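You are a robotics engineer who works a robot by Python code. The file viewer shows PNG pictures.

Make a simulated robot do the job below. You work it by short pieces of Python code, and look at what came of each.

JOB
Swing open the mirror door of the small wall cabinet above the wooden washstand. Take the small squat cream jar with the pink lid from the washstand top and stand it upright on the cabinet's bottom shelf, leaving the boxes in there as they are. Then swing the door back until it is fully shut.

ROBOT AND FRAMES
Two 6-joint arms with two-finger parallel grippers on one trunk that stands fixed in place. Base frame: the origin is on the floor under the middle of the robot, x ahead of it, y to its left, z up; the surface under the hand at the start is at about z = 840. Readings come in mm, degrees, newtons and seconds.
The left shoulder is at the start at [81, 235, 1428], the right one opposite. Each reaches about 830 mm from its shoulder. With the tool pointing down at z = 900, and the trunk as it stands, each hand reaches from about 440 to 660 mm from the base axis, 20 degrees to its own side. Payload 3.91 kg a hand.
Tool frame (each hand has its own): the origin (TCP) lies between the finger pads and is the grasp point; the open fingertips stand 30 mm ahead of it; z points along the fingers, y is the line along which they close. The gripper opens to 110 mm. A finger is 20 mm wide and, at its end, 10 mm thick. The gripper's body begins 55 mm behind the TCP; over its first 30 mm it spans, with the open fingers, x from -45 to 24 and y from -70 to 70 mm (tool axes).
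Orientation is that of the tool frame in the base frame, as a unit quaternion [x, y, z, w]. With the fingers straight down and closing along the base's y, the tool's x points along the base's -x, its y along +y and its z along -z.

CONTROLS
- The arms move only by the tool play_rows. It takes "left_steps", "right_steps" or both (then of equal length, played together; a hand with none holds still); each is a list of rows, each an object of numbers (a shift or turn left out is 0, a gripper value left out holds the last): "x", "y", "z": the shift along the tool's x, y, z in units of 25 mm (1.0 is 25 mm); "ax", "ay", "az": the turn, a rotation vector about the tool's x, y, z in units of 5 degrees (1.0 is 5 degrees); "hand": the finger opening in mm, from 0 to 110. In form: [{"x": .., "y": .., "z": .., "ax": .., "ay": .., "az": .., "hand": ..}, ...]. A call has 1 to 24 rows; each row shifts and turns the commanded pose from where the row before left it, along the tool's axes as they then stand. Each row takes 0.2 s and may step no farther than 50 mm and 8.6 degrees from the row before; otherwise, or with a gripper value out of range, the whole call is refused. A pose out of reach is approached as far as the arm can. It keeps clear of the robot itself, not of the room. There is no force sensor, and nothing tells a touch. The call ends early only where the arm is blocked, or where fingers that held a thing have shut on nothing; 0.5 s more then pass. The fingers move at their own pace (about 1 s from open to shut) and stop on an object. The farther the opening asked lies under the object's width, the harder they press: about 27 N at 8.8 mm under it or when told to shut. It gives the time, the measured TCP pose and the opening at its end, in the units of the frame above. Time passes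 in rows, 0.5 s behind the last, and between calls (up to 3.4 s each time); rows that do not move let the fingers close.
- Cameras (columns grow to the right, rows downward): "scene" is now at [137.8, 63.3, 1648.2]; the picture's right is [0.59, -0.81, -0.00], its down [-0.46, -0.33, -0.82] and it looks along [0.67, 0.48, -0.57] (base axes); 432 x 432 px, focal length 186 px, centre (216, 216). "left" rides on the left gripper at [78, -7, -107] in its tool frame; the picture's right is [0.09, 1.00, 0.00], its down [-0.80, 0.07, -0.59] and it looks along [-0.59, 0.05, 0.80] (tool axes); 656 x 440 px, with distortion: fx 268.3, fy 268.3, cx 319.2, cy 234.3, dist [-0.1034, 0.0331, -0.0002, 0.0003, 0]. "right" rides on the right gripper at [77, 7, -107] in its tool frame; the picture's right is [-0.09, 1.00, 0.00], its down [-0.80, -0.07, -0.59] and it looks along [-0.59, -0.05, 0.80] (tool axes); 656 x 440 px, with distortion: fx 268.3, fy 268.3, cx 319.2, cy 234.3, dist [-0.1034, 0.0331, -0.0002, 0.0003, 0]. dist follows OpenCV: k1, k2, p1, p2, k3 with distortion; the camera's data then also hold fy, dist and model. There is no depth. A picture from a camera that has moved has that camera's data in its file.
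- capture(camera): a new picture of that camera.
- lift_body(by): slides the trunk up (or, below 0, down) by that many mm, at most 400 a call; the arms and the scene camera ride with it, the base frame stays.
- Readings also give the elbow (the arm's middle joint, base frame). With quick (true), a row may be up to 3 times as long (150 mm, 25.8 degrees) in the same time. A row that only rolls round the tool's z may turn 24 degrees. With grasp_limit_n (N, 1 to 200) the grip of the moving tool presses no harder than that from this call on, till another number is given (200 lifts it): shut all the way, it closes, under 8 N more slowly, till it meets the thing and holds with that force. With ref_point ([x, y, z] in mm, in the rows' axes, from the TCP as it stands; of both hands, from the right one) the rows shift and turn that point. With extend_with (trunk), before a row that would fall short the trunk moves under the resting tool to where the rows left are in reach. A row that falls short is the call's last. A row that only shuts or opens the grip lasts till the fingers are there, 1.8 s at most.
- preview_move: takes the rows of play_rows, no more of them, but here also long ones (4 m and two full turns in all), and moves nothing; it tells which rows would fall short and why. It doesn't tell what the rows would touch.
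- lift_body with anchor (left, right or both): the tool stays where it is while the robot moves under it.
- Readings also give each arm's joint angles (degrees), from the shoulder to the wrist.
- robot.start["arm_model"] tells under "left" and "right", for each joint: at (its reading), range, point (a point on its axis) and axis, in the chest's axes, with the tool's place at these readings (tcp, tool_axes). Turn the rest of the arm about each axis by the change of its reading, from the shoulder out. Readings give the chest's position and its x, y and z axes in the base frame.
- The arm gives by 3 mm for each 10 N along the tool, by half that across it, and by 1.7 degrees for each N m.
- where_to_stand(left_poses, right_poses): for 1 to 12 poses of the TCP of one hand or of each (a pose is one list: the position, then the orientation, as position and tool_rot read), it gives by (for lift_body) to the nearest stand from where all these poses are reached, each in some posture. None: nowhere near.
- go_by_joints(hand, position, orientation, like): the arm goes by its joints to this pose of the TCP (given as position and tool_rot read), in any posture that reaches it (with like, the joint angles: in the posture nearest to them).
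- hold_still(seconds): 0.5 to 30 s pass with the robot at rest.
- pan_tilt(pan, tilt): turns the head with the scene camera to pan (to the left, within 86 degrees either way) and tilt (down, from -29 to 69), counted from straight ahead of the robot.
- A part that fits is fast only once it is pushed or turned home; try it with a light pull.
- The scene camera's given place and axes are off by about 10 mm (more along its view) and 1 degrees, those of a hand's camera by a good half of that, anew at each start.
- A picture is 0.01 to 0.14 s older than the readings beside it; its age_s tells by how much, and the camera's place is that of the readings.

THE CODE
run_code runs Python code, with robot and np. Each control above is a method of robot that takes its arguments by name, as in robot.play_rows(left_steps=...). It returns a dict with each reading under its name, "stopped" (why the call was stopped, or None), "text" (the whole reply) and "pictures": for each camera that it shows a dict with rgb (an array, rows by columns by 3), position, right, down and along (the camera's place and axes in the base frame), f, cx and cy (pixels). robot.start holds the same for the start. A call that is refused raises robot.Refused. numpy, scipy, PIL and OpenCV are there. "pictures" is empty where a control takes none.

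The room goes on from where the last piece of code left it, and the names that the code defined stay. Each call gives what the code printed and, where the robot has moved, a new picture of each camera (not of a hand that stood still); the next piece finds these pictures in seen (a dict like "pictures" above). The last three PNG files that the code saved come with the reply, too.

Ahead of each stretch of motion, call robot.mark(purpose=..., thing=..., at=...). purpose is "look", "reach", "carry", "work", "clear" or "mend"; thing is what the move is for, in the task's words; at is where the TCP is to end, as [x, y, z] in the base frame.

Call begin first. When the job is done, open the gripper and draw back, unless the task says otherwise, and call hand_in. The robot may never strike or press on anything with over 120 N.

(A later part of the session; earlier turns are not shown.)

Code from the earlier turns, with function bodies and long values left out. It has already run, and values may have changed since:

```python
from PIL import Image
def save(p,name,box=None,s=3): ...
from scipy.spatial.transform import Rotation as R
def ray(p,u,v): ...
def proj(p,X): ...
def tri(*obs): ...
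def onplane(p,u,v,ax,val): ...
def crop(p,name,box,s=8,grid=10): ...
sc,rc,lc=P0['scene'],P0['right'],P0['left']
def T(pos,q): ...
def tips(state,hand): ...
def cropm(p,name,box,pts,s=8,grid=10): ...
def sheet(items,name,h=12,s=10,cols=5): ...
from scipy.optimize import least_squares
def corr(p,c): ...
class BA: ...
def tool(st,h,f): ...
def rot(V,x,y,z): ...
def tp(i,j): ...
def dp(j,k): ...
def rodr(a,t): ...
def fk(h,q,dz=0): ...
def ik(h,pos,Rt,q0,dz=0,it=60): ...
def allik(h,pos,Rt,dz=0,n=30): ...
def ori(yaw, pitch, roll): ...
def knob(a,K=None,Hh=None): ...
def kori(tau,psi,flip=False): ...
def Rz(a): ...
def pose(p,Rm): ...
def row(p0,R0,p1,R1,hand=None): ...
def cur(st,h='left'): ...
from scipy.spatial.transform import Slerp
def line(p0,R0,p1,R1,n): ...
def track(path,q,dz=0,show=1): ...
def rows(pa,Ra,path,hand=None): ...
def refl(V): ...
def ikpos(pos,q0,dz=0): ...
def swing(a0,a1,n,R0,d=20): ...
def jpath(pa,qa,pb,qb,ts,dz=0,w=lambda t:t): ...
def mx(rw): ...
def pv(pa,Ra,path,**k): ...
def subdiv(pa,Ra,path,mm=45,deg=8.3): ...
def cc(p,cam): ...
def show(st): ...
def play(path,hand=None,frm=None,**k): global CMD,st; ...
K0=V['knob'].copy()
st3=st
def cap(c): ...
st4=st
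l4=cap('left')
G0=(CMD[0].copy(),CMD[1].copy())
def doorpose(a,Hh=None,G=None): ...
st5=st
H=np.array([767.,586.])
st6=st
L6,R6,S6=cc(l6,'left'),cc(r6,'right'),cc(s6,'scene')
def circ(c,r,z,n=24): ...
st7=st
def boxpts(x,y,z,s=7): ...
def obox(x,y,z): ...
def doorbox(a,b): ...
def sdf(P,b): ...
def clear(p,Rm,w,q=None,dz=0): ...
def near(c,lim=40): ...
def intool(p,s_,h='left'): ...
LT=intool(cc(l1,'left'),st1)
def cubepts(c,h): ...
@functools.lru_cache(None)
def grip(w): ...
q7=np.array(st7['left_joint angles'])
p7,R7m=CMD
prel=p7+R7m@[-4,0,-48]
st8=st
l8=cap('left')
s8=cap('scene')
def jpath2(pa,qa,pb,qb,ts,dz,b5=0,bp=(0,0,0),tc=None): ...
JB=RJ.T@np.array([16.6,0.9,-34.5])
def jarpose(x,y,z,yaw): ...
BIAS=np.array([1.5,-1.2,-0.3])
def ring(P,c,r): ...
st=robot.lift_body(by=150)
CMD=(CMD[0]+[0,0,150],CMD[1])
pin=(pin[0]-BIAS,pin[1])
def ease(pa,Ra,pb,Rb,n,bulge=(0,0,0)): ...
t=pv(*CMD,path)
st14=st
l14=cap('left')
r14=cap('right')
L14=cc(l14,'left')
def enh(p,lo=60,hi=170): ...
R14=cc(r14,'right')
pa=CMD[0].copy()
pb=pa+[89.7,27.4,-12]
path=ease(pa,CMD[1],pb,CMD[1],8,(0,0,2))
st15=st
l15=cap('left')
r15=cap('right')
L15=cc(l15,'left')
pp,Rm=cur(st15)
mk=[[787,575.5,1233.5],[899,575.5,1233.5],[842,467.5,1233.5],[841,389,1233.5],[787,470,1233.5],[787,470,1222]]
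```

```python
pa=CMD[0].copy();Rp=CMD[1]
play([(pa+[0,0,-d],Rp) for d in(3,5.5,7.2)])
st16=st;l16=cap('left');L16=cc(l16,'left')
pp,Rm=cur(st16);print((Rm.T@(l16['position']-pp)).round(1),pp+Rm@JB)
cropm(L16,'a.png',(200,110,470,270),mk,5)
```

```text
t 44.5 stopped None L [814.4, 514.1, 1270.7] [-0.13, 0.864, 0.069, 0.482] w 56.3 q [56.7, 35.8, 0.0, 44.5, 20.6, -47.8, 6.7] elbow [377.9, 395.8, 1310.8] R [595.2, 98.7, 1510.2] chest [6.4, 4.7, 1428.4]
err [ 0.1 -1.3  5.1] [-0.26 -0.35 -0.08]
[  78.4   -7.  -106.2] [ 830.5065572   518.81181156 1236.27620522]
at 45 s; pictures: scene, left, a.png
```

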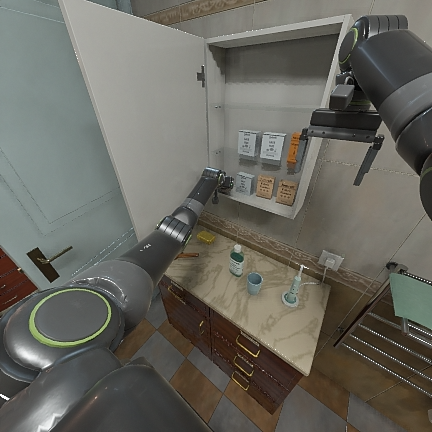

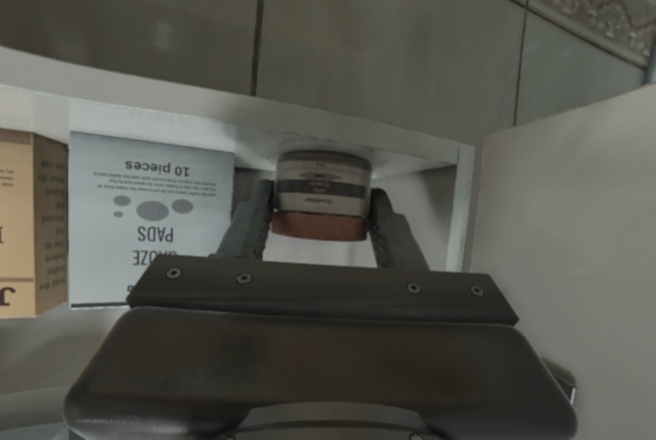

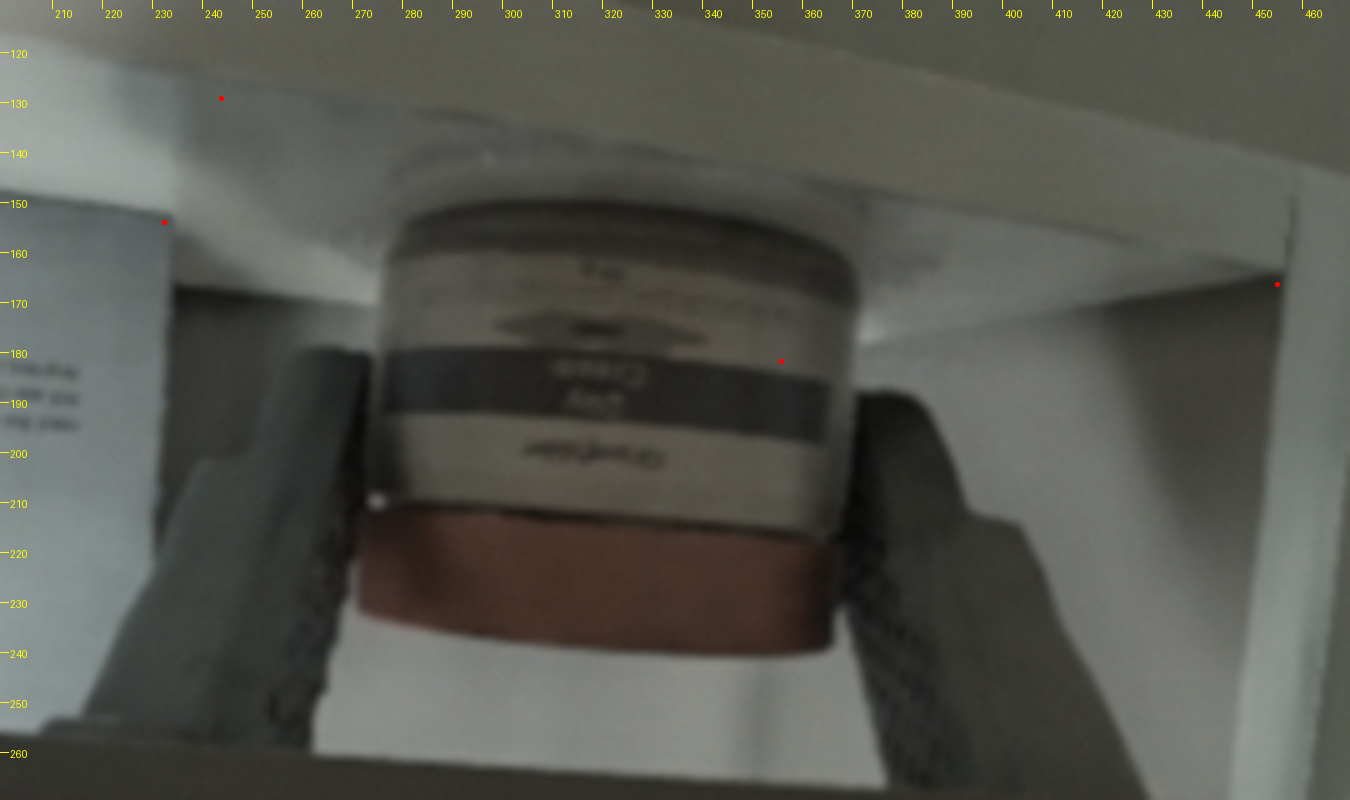

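```python
pa=CMD[0]+[0,0,3.3];d=np.array([np.cos(np.radians(17)),np.sin(np.radians(17)),0])
pout=pa-88*d+[0,0,3]
robot.mark(purpose='clear',thing='cream jar with the pink lid',at=[float(x) for x in pout])
path=[(pa,Rp),(pa,Rp),(pa,Rp)]+ease(pa,Rp,pout,Rp,7,(0,0,1))
rw=rows(*CMD,path,[None,66,66]+[66]*7)
print(robot.preview_move(left_steps=rw)['text'])
play(path,hand=[None,66,66]+[66]*7)
st17=st;l17=cap('left');r17=cap('right');s17=cap('scene');L17=cc(l17,'left');R17=cc(r17,'right')
JP=np.array([831,519.3])
cropm(L17,'a.png',(200,120,440,270),circ(JP,28.5,1233.5)+circ(JP,28.5,1277),5);cropm(R17,'b.png',(480,150,656,330),circ(JP,28.5,1233.5)+circ(JP,28.5,1277),6)
```

```text
every row is in reach
t 48.0 stopped None L [730.8, 488.7, 1273.2] [-0.13, 0.865, 0.071, 0.48] w 65.2 q [40.1, 39.7, 0.0, 78.2, 20.3, -64.1, 18.7] elbow [309.8, 436.7, 1245.3] R [595.5, 99.0, 1509.8] chest [6.5, 5.1, 1428.3]
err [ 0.6 -1.   1.3] [-0.1  -0.07  0.03]
at 48 s; pictures: scene, left, a.png, b.png
```

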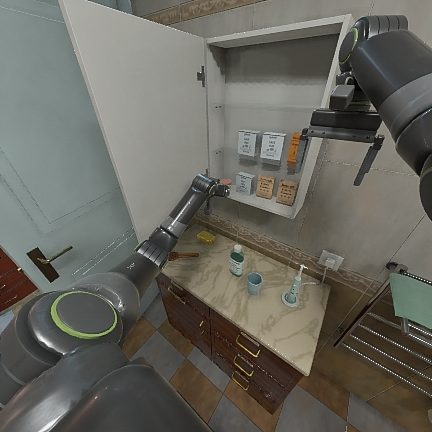

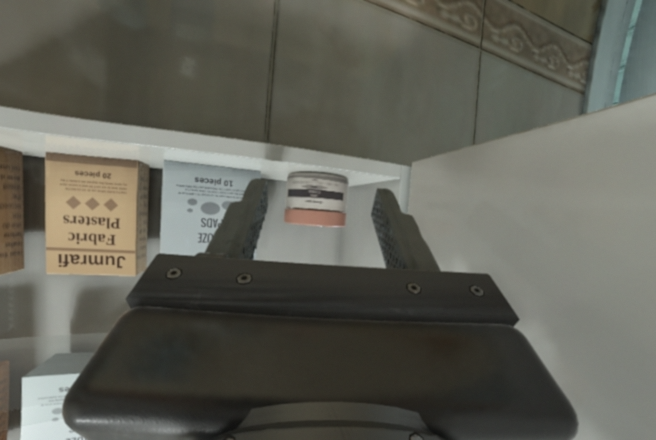

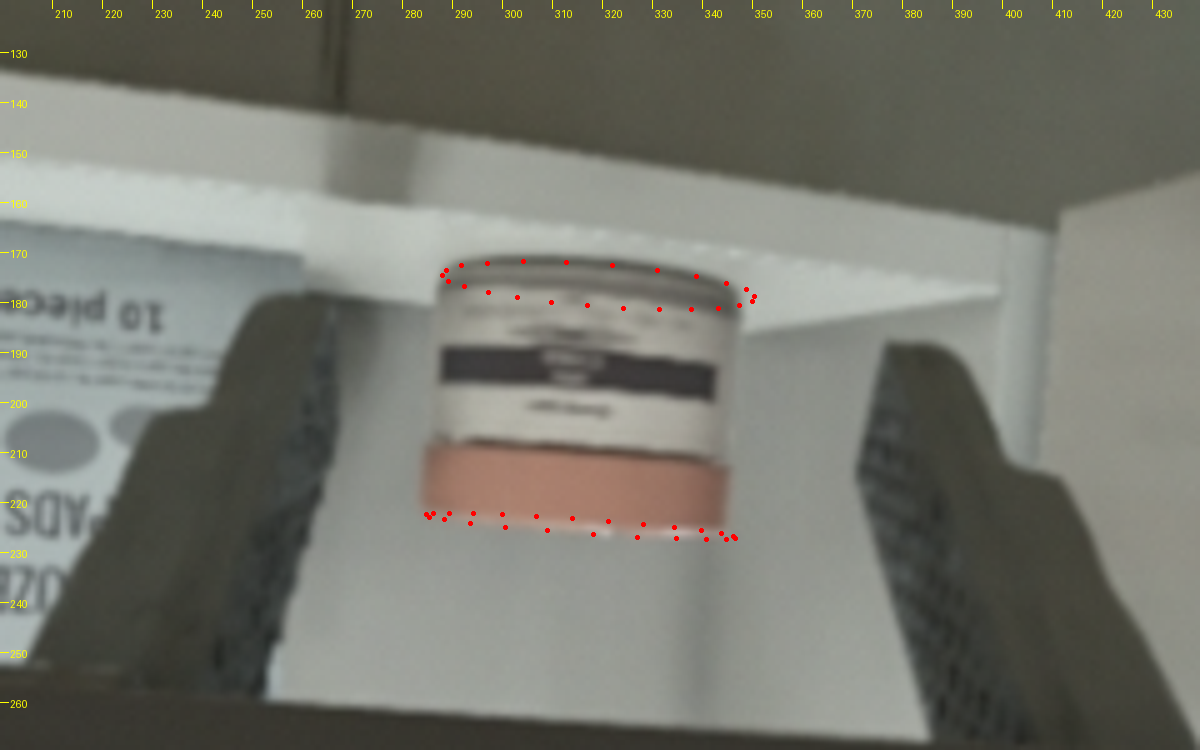

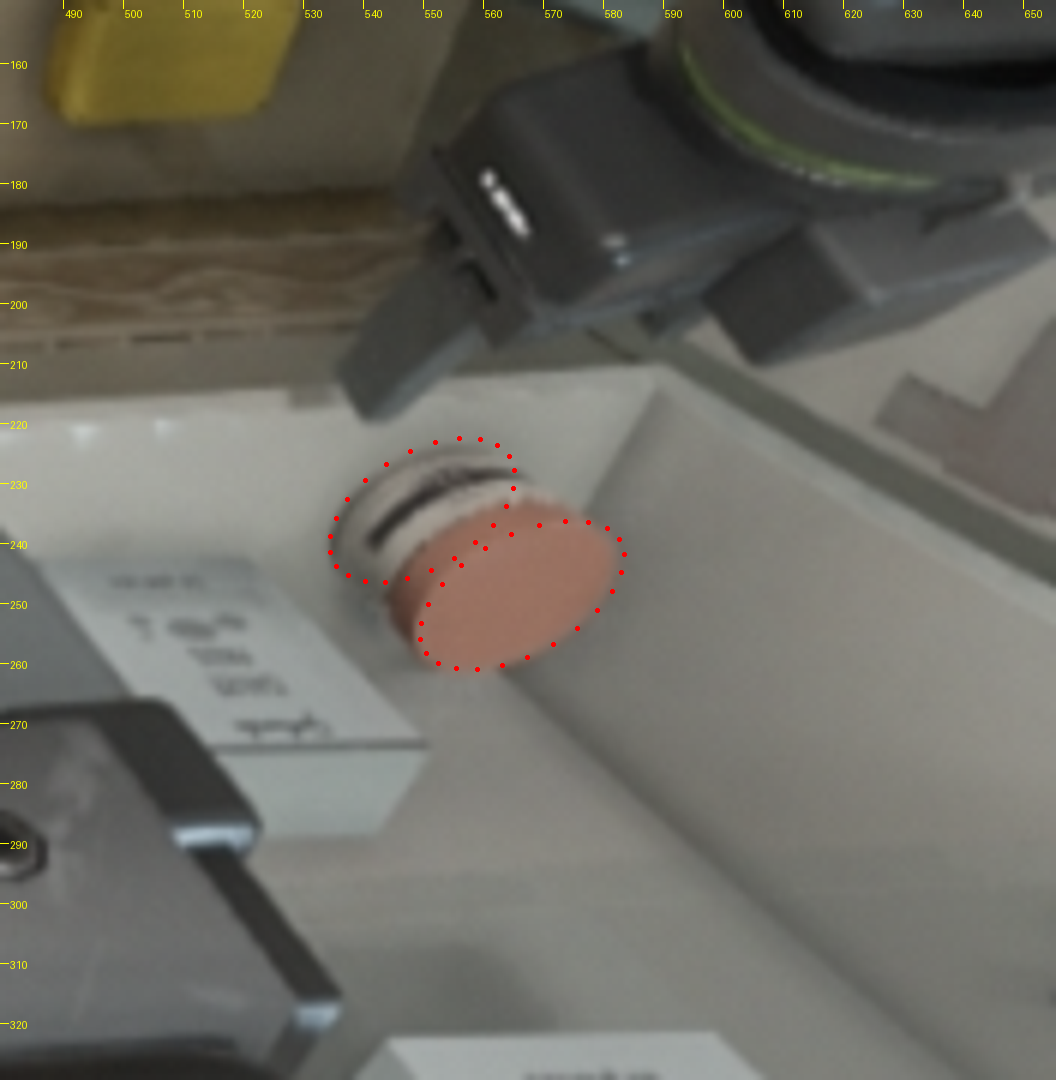

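```python
from scipy.interpolate import CubicSpline
q17=np.array(st17['left_joint angles']);print(fk('left',q17)[0]-cur(st17)[0])
qa,_=ik('left',*CMD,q17);qrel,_=ik('left',prel,R7m,q7)
def backpath(W,n,b5=0,g=1.0):
    W=np.array([CMD[0]]+W+[prel],float);s=np.r_[0,np.cumsum(np.linalg.norm(np.diff(W,axis=0),axis=1))];cs=CubicSpline(s/s[-1],W,bc_type='natural')
    q=qa.copy();path=[];qq=[];tc=qa[5]/(qa[5]-qrel[5]);gg=np.log(.5)/np.log(tc)
    for t in np.arange(1,n+1)/n:
        w=t**g;b=np.sin(np.pi*w**gg)**2
        q[4:]=qa[4:]+(qrel[4:]-qa[4:])*w+np.array([b5,0,-b5])*b
        p=cs(t);q,Rm,e=ikpos(p,q);path.append((p,Rm));qq.append(np.r_[q,e])
    return path,np.array(qq)
W=[[660,470,1200],[540,490,1140],[420,580,1140],[375,618,1195]]
path,qq=backpath(W,24)
rw=rows(*CMD,path)
for (p,Rm),q,r in zip(path,qq,rw): print(p.round(),q.round(),fk('left',q)[2][3].round(),round(5*np.linalg.norm([r['ax'],r['ay'],r['az']]),1),near(clear(p,Rm,62,q[:7]),70))
S17=cc(s17,'scene');S8=cc(s8,'scene')
dc=[np.r_[H,0]+Rz(-85)@(np.array([x,172,z])-np.r_[H,0]) for x in(767,783) for z in(1222,1400,1600)]
cropm(S17,'a.png',(70,60,170,250),dc,5);cropm(S8,'b.png',(70,60,170,250),dc,5)
```

```text
[-1.4684065   1.10664763  1.3265827 ]
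[ 716.  484. 1256.] [ 34.  40.   0.  83.  20. -57.  23.   0.] [ 287.  447. 1222.] 5.9 {'door': 22, 'knob': 47, 'plate': 38, 'shelf': 34, 'wallL': 66}
[ 702.  479. 1239.] [ 28.  40.   0.  86.  20. -50.  27.   0.] [ 260.  452. 1205.] 5.5 {'door': 21, 'knob': 49, 'plate': 57, 'shelf': 45}
[ 687.  475. 1224.] [ 23.  40.   0.  89.  20. -43.  31.   0.] [ 234.  456. 1191.] 5.4 {'door': 22, 'knob': 52, 'shelf': 60}
[ 671.  472. 1209.] [ 19.  40.   0.  91.  19. -36.  36.   0.] [ 209.  460. 1180.] 5.3 {'door': 23, 'knob': 58}
[ 654.  469. 1196.] [ 14.  40.   0.  92.  19. -29.  40.   0.] [ 185.  462. 1172.] 5.3 {'door': 22, 'knob': 62}
[ 636.  469. 1183.] [ 10.  40.   0.  93.  19. -22.  44.   0.] [ 161.  465. 1167.] 5.2 {'door': 24, 'knob': 68}
[ 617.  470. 1172.] [  6.  41.   0.  93.  19. -15.  48.   0.] [ 138.  468. 1164.] 5.0 {'door': 26}
[ 597.  472. 1162.] [ 2. 41.  0. 93. 19. -8. 53.  0.] [ 117.  471. 1163.] 4.9 {'door': 28}
[ 577.  477. 1153.] [-1. 42.  0. 93. 18. -0. 57.  0.] [  97.  474. 1165.] 4.7 {'door': 33}
[ 557.  483. 1146.] [-5. 43.  0. 92. 18.  7. 61.  0.] [  79.  478. 1168.] 4.5 {'door': 40}
[ 537.  491. 1139.] [-7. 44.  0. 90. 18. 14. 66.  0.] [  63.  482. 1172.] 4.3 {'door': 49}
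[ 518.  502. 1133.] [-10.  45.   0.  88.  18.  21.  70.   0.] [  50.  486. 1178.] 4.1 {'door': 48}
[ 499.  514. 1129.] [-12.  46.   0.  85.  18.  28.  74.   0.] [  40.  490. 1184.] 3.9 {'door': 46}
[ 481.  527. 1127.] [-13.  47.   0.  82.  17.  35.  78.   0.] [  32.  495. 1190.] 3.8 {'door': 51}
[ 464.  541. 1127.] [-15.  48.   0.  79.  17.  42.  83.   0.] [  27.  500. 1197.] 3.7 {'door': 52}
[ 447.  556. 1129.] [-15.  50.   0.  75.  17.  49.  87.   0.] [  24.  505. 1204.] 3.7 {'door': 48}
[ 431.  570. 1134.] [-16.  51.   0.  71.  17.  56.  91.   0.] [  23.  511. 1211.] 3.8 {'door': 41}
[ 415.  584. 1143.] [-16.  53.   0.  68.  17.  63.  95.   0.] [  23.  518. 1220.] 4.0 {'door': 33}
[ 401.  597. 1155.] [-16.  55.   0.  64.  16.  70. 100.   0.] [  26.  524. 1229.] 4.3 {'door': 28}
[ 388.  608. 1170.] [-15.  57.   0.  60.  16.  77. 104.   0.] [  31.  531. 1237.] 4.7 {'door': 24, 'knob': 56}
[ 378.  616. 1188.] [-14.  58.   0.  56.  16.  84. 108.   0.] [  39.  536. 1244.] 5.3 {'door': 29, 'knob': 41}
[ 371.  620. 1208.] [-12.  59.   0.  53.  16.  91. 113.   0.] [  51.  541. 1248.] 6.2 {'door': 35, 'knob': 29}
[ 368.  621. 1230.] [ -8.  60.   0.  50.  16.  99. 117.   0.] [  67.  544. 1251.] 7.1 {'door': 38, 'knob': 23}
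[ 366.  619. 1252.] [ -4.  61.   0.  46.  16. 106. 121.   0.] [  86.  546. 1254.] 7.6 {'door': 40, 'knob': 27}
at 48 s; pictures: a.png, b.png
```

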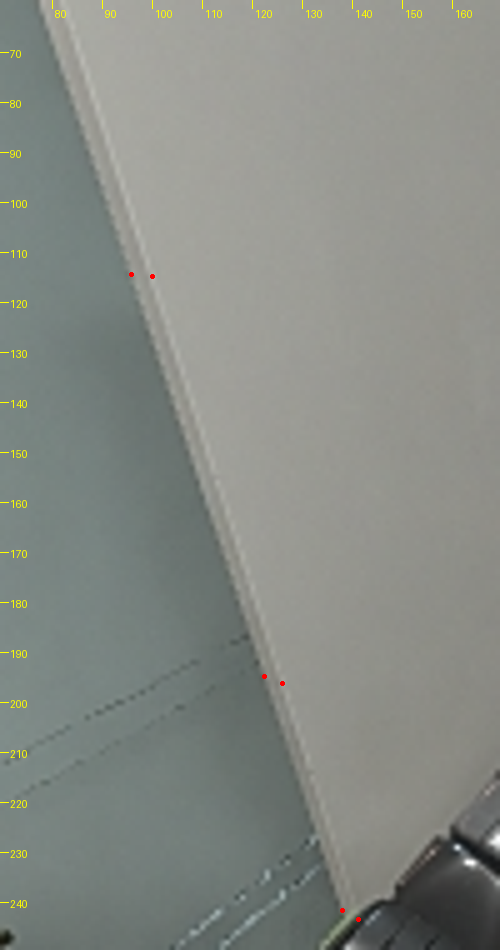

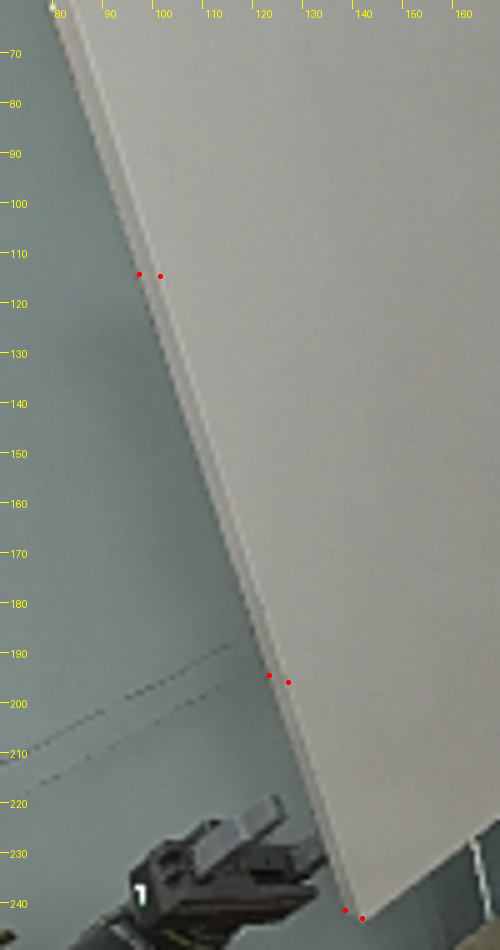

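```python
W=[[668,460,1192],[560,462,1118],[425,575,1120],[372,623,1190]]
tab={}
for b5 in(-60,-45,-30,-15,0,20,40,55):
    res=[]
    for n in(19,20,21,22,23):
        path,qq=backpath(W,n,b5);tab[b5,n]=(path,qq)
        t=pv(*CMD,path+[(p7,R7m)]);res.append('OK' if t.startswith('every') else str(t.split('(')[0].count(',')+1))
    print(b5,res,mx(rows(*CMD,path)),min(clear(p,Rm,62,q[:7])['door'] for (p,Rm),q in zip(path,qq)))
```

```text
-60 ['OK', 'OK', 'OK', 'OK', 'OK'] (np.float64(27.0), np.float64(10.9)) 32
-45 ['OK', 'OK', 'OK', 'OK', 'OK'] (np.float64(27.0), np.float64(9.3)) 30
-30 ['OK', 'OK', 'OK', 'OK', 'OK'] (np.float64(27.0), np.float64(8.6)) 28
-15 ['OK', 'OK', 'OK', 'OK', 'OK'] (np.float64(27.0), np.float64(8.6)) 26
0 ['1', '1', '6', '1', '1'] (np.float64(27.0), np.float64(8.6)) 24
20 ['8', '6', '12', '1', '9'] (np.float64(27.0), np.float64(8.6)) 17
40 ['1', '6', '6', '1', '6'] (np.float64(27.0), np.float64(8.6)) 5
55 ['13', '14', '5', '15', 'OK'] (np.float64(27.0), np.float64(8.7)) -4
at 48 s; pictures: scene
```

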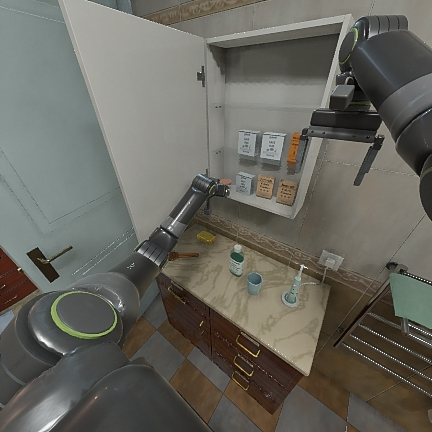

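```python
path,qq=backpath(W,24,-30);path[-1]=(prel,R7m)
cl=[clear(p,Rm,62,q[:7]) for (p,Rm),q in zip(path,qq)];mn={k:min(c[k] for c in cl) for k in cl[0]}
t=pv(*CMD,path);print(mx(rows(*CMD,path)),t,mn)
if t.startswith('every') and min(mn.values())>15:
    robot.mark(purpose='reach',thing='knob of the mirror door',at=[float(x) for x in p7])
    play(path,hand=61)
    st18=st;l18=cap('left')
    crop(l8,'a.png',(245,80,405,230),6);crop(l18,'b.png',(245,80,405,230),6)
```

```text
(np.float64(25.9), np.float64(8.2)) every row is in reach {'door': 28, 'knob': 26, 'plate': 41, 'shelf': 32, 'wallL': 68, 'back': 139, 'glass': 130, 'box': 80, 'table': 207, 'bottle': 124, 'cup': 213, 'brush': 198}
t 53.9 stopped None L [370.0, 619.6, 1252.1] [-0.012, -0.442, 0.682, -0.583] w 61.3 q [-3.2, 60.8, 0.0, 45.8, 15.0, 105.7, 121.3] elbow [87.0, 542.2, 1257.6] R [596.0, 98.8, 1509.8] chest [6.0, 5.1, 1427.7]
err [3.6 0.2 0. ] [ 0.08  0.06 -0.1 ]
at 54 s; pictures: scene, left, a.png, b.png
```

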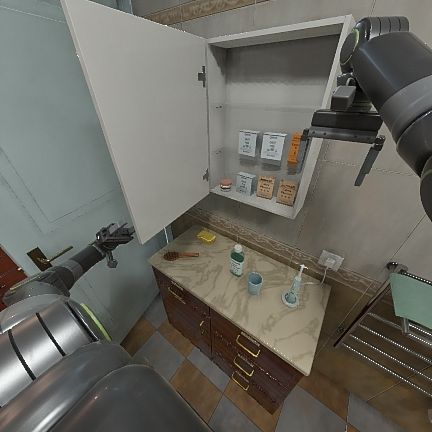

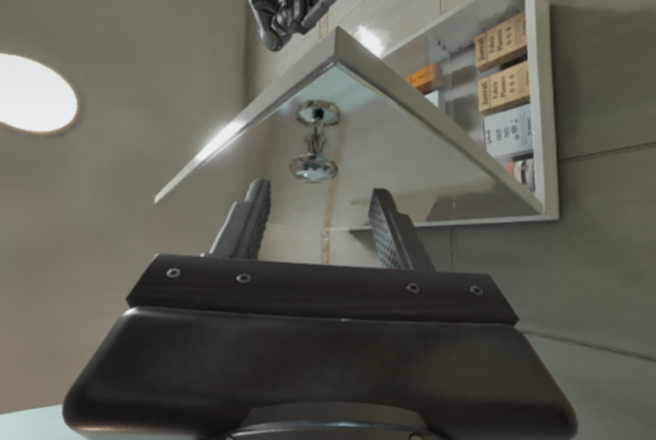

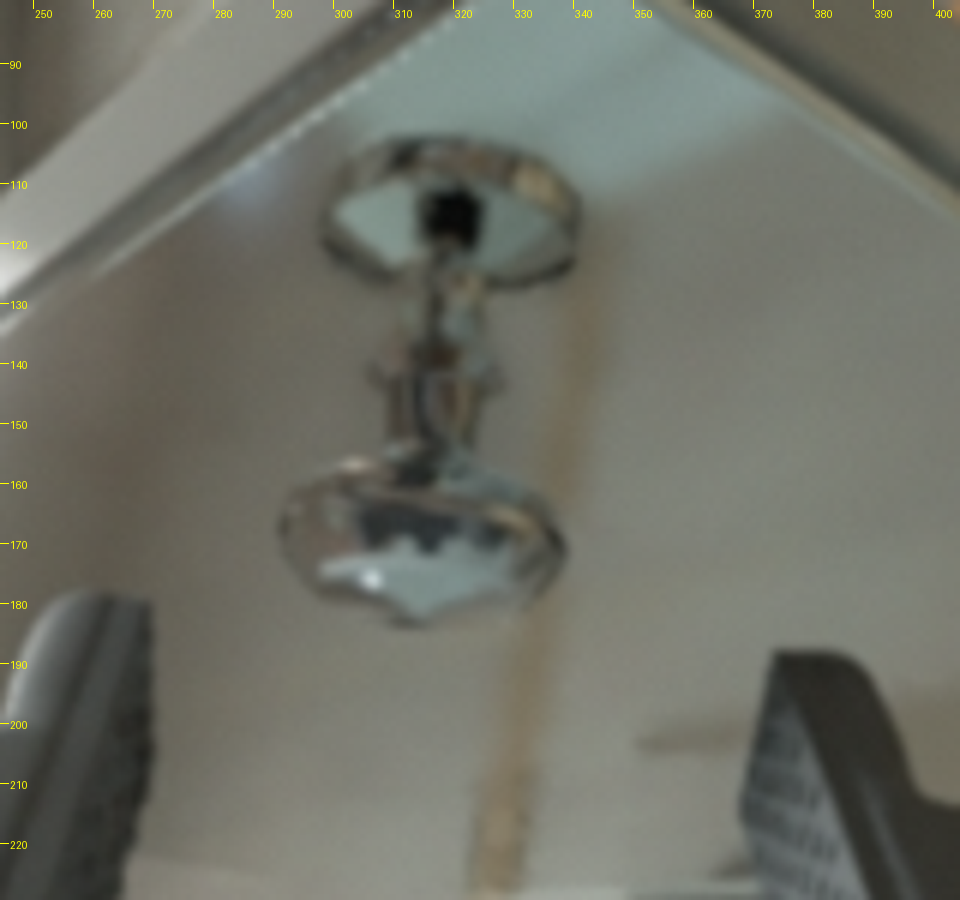

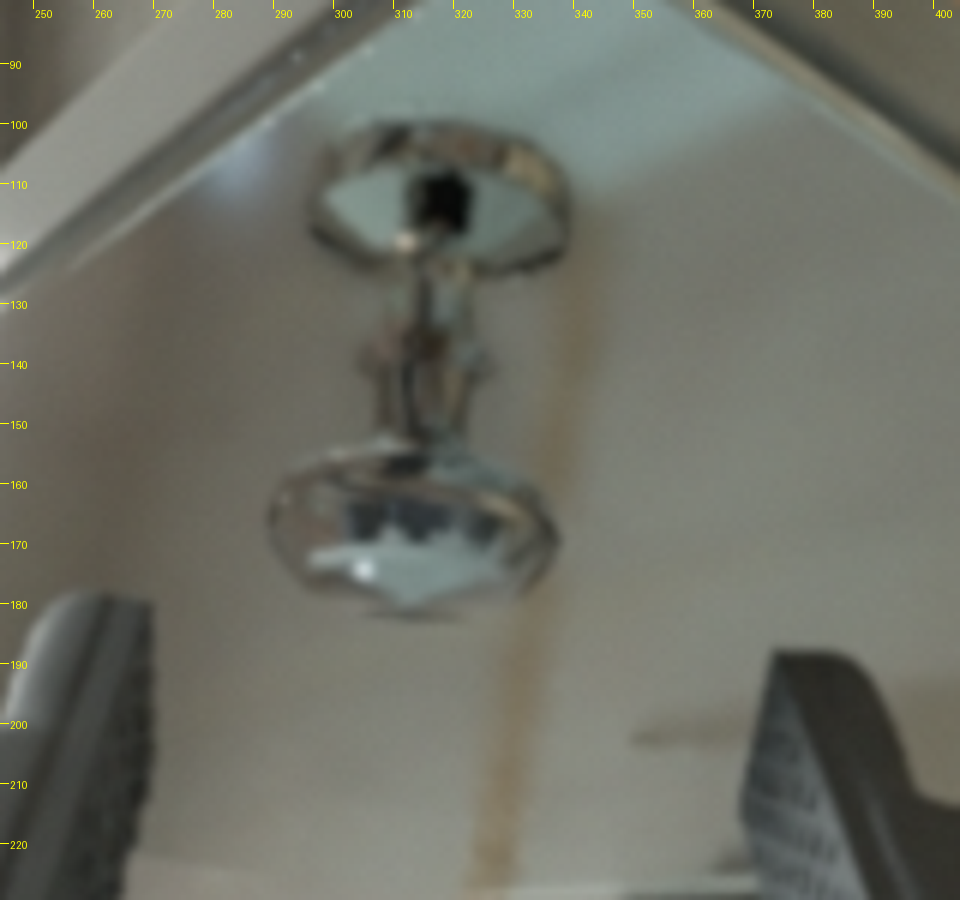

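```python
def knob_tool(s_,u,v):
    pp,Rm=cur(s_);o,d=ray(LT,u,v);ob,db=pp+Rm@o,Rm@d;t=(K0[2]-ob[2])/db[2];return o+d*t,t
for n,s_,uv in(('pre1',st3,(323,187.5)),('grip1',st4,(320.5,211.5)),('grip85',st7,(320.5,211.3)),('rel',st8,(315,169.5)),('now',st18,(313.3,167.8))):
    k,t=knob_tool(s_,*uv);print(n,k.round(1),round(t,1),(cur(s_)[0]+cur(s_)[1]@k).round(1))
kn=knob_tool(st18,313.3,167.8)[0];kg=knob_tool(st4,320.5,211.5)[0]
pg2=CMD[0]+R7m@(kn-kg);print(pg2-p7)
pts=np.array([cur(s_)[0][:2] for s_ in(st4,st5,st6,st7)])
f=least_squares(lambda x:np.linalg.norm(pts-x[:2],axis=1)-x[2],[767,586,378]);print(f.x,f.fun)
```

```text
pre1 [-3.   1.8 49.8] 187.2 [ 745.   216.7 1290.2]
grip1 [-2.  -0.2 16.7] 157.7 [ 744.8  217.3 1290.2]
grip85 [-1.8 -0.2 16.7] 157.6 [ 394.7  577.2 1290.2]
rel [ 4.2 -4.4 62.7] 195.6 [ 393.3  575.7 1290.2]
now [ 5.7 -5.7 62. ] 194.4 [ 394.5  576.5 1290.2]
[-6.98798049 -1.6474194  -0.3147992 ]
[767.81391941 589.41149409 381.66964047] [-0.17009539  0.46587507 -0.45441875  0.15863907]
at 54 s; pictures: none, as the robot has not moved
```

```python
pg2=pg2+[0.6,0.3,0]
robot.mark(purpose='reach',thing='knob of the mirror door',at=[386.,585.5,1279.])
pa=CMD[0].copy()
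play([(pa+(pg2-pa)*t,R7m) for t in(.25,.55,.8,.95,1,1)],hand=[None]*5+[0])
st19=st;l19=cap('left');crop(l19,'a.png',(255,90,405,260),6)
```

```text
t 56.5 stopped None L [384.9, 583.7, 1278.4] [-0.01, -0.443, 0.681, -0.583] w 33.6 q [-9.9, 63.9, 0.0, 62.4, 19.5, 94.5, 115.6] elbow [62.1, 552.3, 1274.4] R [596.5, 98.4, 1509.1] chest [5.5, 4.5, 1427.9]
err [ 2.2 -1.7 -0.6] [0.07 0.29 0.07]
at 57 s; pictures: scene, left, a.png
```

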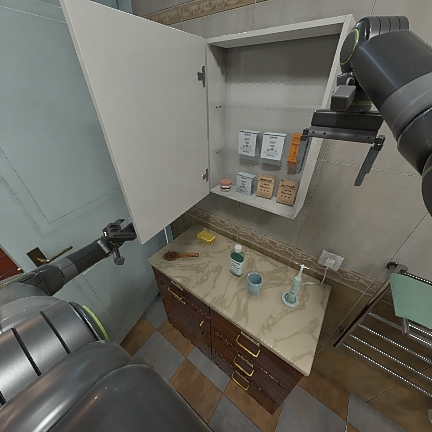

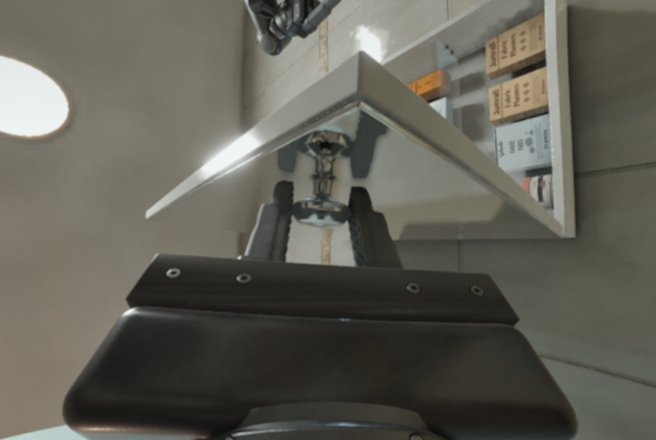

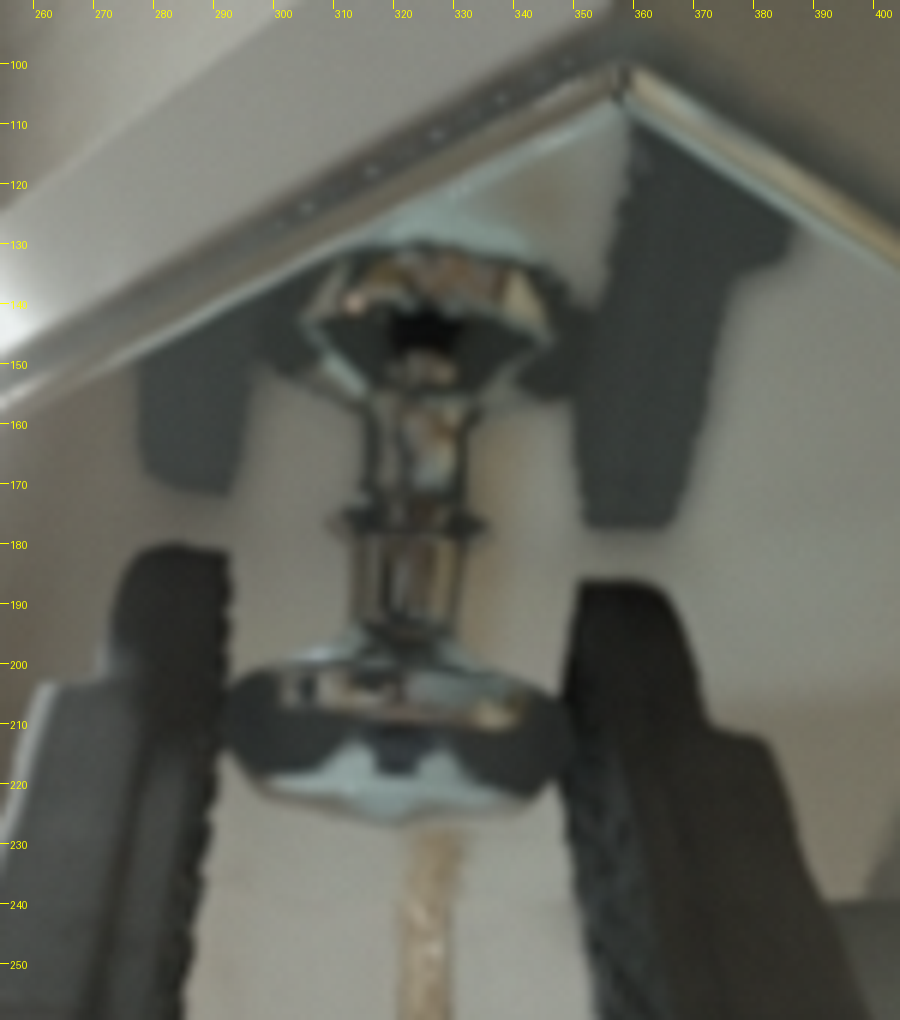

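```python
H2=np.array([765.8,590.4])
a0=min(np.arange(82,87,.05),key=lambda a:np.linalg.norm(doorpose(a,H2)[0]-pg2));off=pg2-doorpose(a0,H2)[0];print(a0,off)
def closepose(a):
    p,Rm=doorpose(a,H2);k=max(a,0)/a0;return p+off*k,Rz(-(85-a0)*k)@Rm
u=np.arange(1,25)/24;angs=a0+(3-a0)*(0.45*u+0.55*(1-np.cos(np.pi*u))/2)
path=[closepose(a) for a in angs];t=pv(*CMD,path);print(mx(rows(*CMD,path)),t)
robot.mark(purpose='work',thing='mirror door, swung shut',at=[float(x) for x in G0[0]+[2,-1,0]])
if t.startswith('every'): play(path)
st20=st;l20=cap('left')
```

```text
84.39999999999986 [-0.93932717 -0.16642711 -0.3147992 ]
(np.float64(29.7), np.float64(4.5)) every row is in reach
t 61.8 stopped None L [718.7, 209.9, 1279.0] [-0.285, 0.34, -0.129, 0.887] w 33.6 q [35.1, -5.2, 0.0, 63.3, 43.4, 49.1, -14.3] elbow [296.0, 184.5, 1152.1] R [598.5, 98.6, 1511.0] chest [9.8, 1.9, 1428.7]
err [ 5.3 -1.9 -0.3] [-0.38  0.12  0.45]
at 62 s; pictures: scene, left
```

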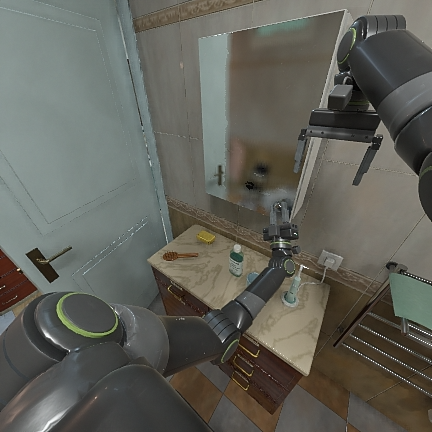

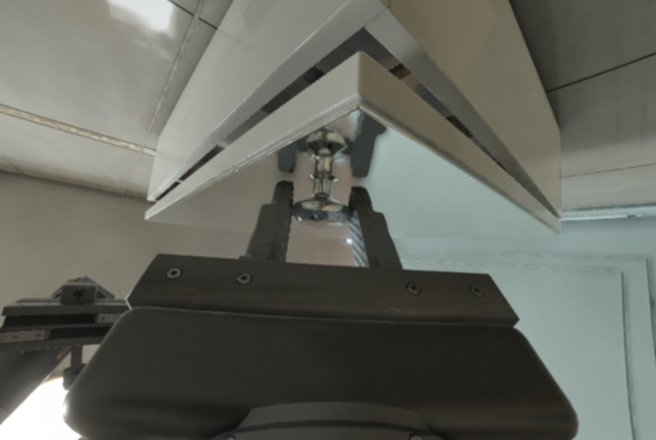

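```python
play([closepose(a) for a in(2.2,1.3,0.6,0.1,-0.3)])
st21=st;l21=cap('left')
crop(l4,'a.png',(300,5,420,125),7);crop(l21,'b.png',(300,5,420,125),7)
```

```text
t 63.1 stopped None L [735.1, 207.5, 1279.0] [-0.294, 0.333, -0.109, 0.889] w 33.6 q [40.6, -4.7, 0.0, 53.7, 44.3, 55.1, -13.8] elbow [322.2, 185.0, 1172.6] R [594.2, 99.3, 1510.2] chest [5.9, 3.4, 1428.6]
err [-0.2 -1.9 -0.3] [-0.56  0.09 -0.23]
at 63 s; pictures: scene, right, left, a.png, b.png
```

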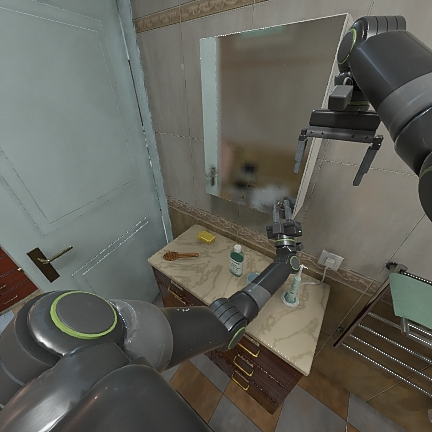

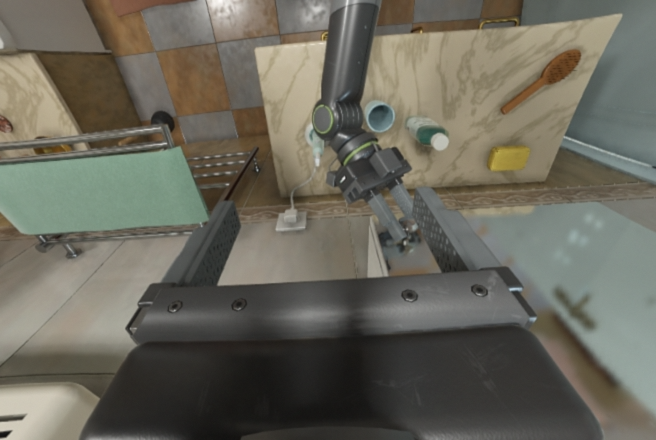

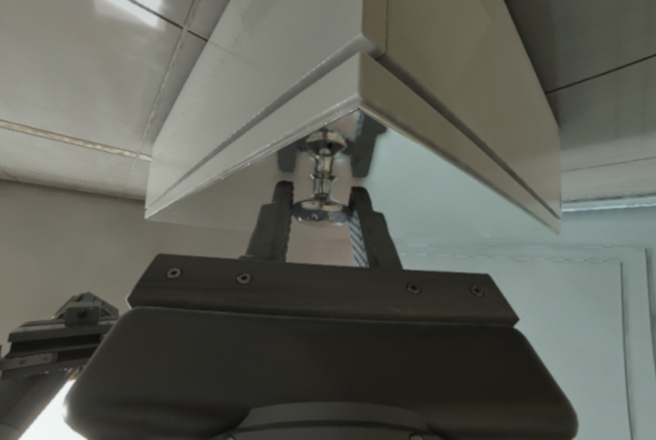

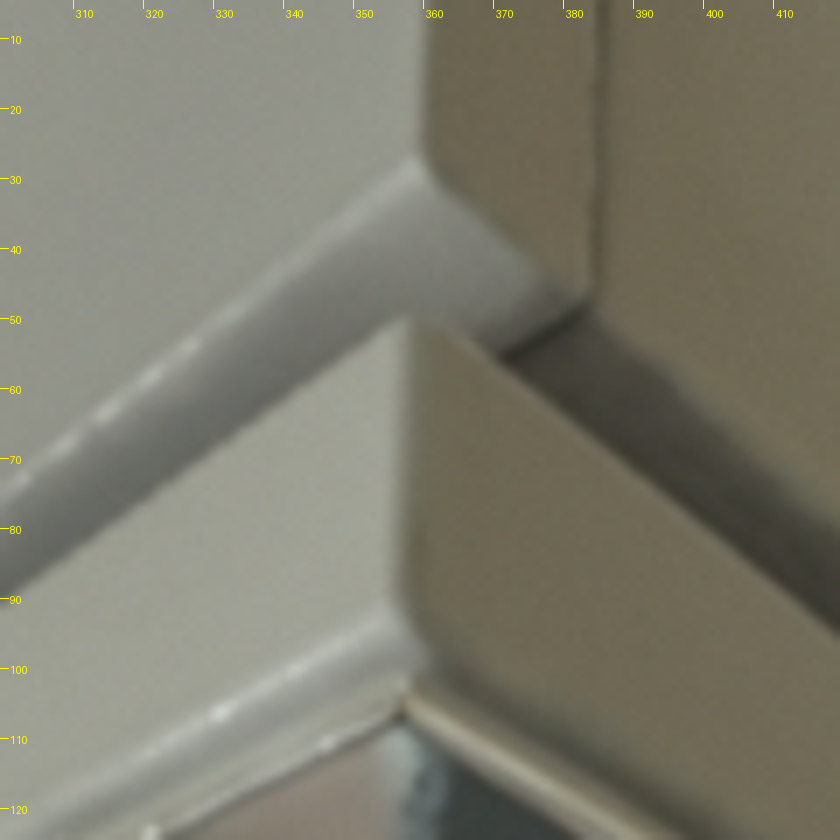

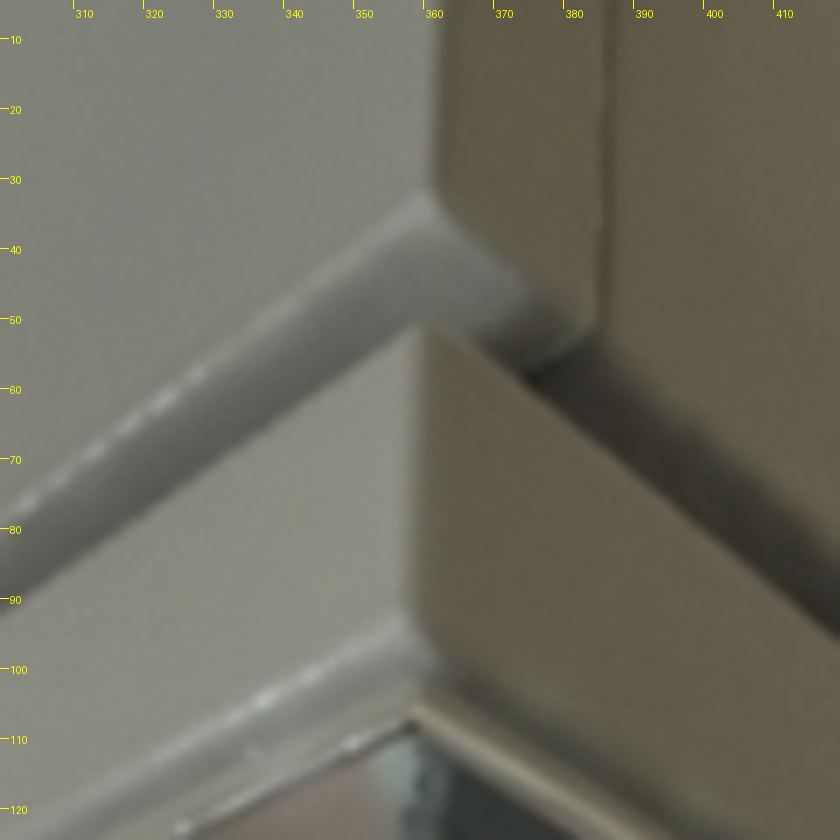

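```python
pc,Rc=closepose(0)
pend=pc+Rc@[-4,0,-40]+[-75,5,0]
robot.mark(purpose='clear',thing='knob of the mirror door',at=[float(x) for x in pend])
pm=pc+Rc@[-4,0,-26]
path=[(pc,Rc),(pc,Rc),(pc+Rc@[-1,0,-9],Rc),(pm,Rc)]+[(pm+(pend-pm)*t,Rc) for t in(.27,.57,.83,1)]
t=pv(*CMD,path);print(t,[(p+Rm@[84,-9,-123]).round() for p,Rm in path[-5:]])
if t.startswith('every'): play(path,hand=[None,66,66,70,80,90,100,100])
st22=st;l22=cap('left');r22=cap('right');s22=cap('scene')
def pair(p,q,name,box,s):
    a=[Image.fromarray(x['rgb']).crop(box) for x in(p,q)];a=[i.resize((int(i.width*s),int(i.height*s)),Image.BICUBIC) for i in a]
    o=Image.new('RGB',(a[0].width,2*a[0].height+4));o.paste(a[0],(0,0));o.paste(a[1],(0,a[0].height+4));o.save(name)
pair(rc,r22,'a.png',(350,205,440,280),8);pair(rc,r22,'b.png',(240,0,640,240),2.5);pair(sc,s22,'c.png',(140,170,360,320),4)
```

```text
SHORT: row 8 (row 8: the arm would meet the robot's body; short by 11.0 mm and 0.0 degrees; the last pose is in reach with the trunk moved by -150.0 mm) [array([ 696.,  105., 1151.]), array([ 673.,  105., 1149.]), array([ 648.,  105., 1146.]), array([ 626.,  104., 1144.]), array([ 612.,  104., 1143.])]
at 63 s; pictures: scene, a.png, b.png, c.png
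```

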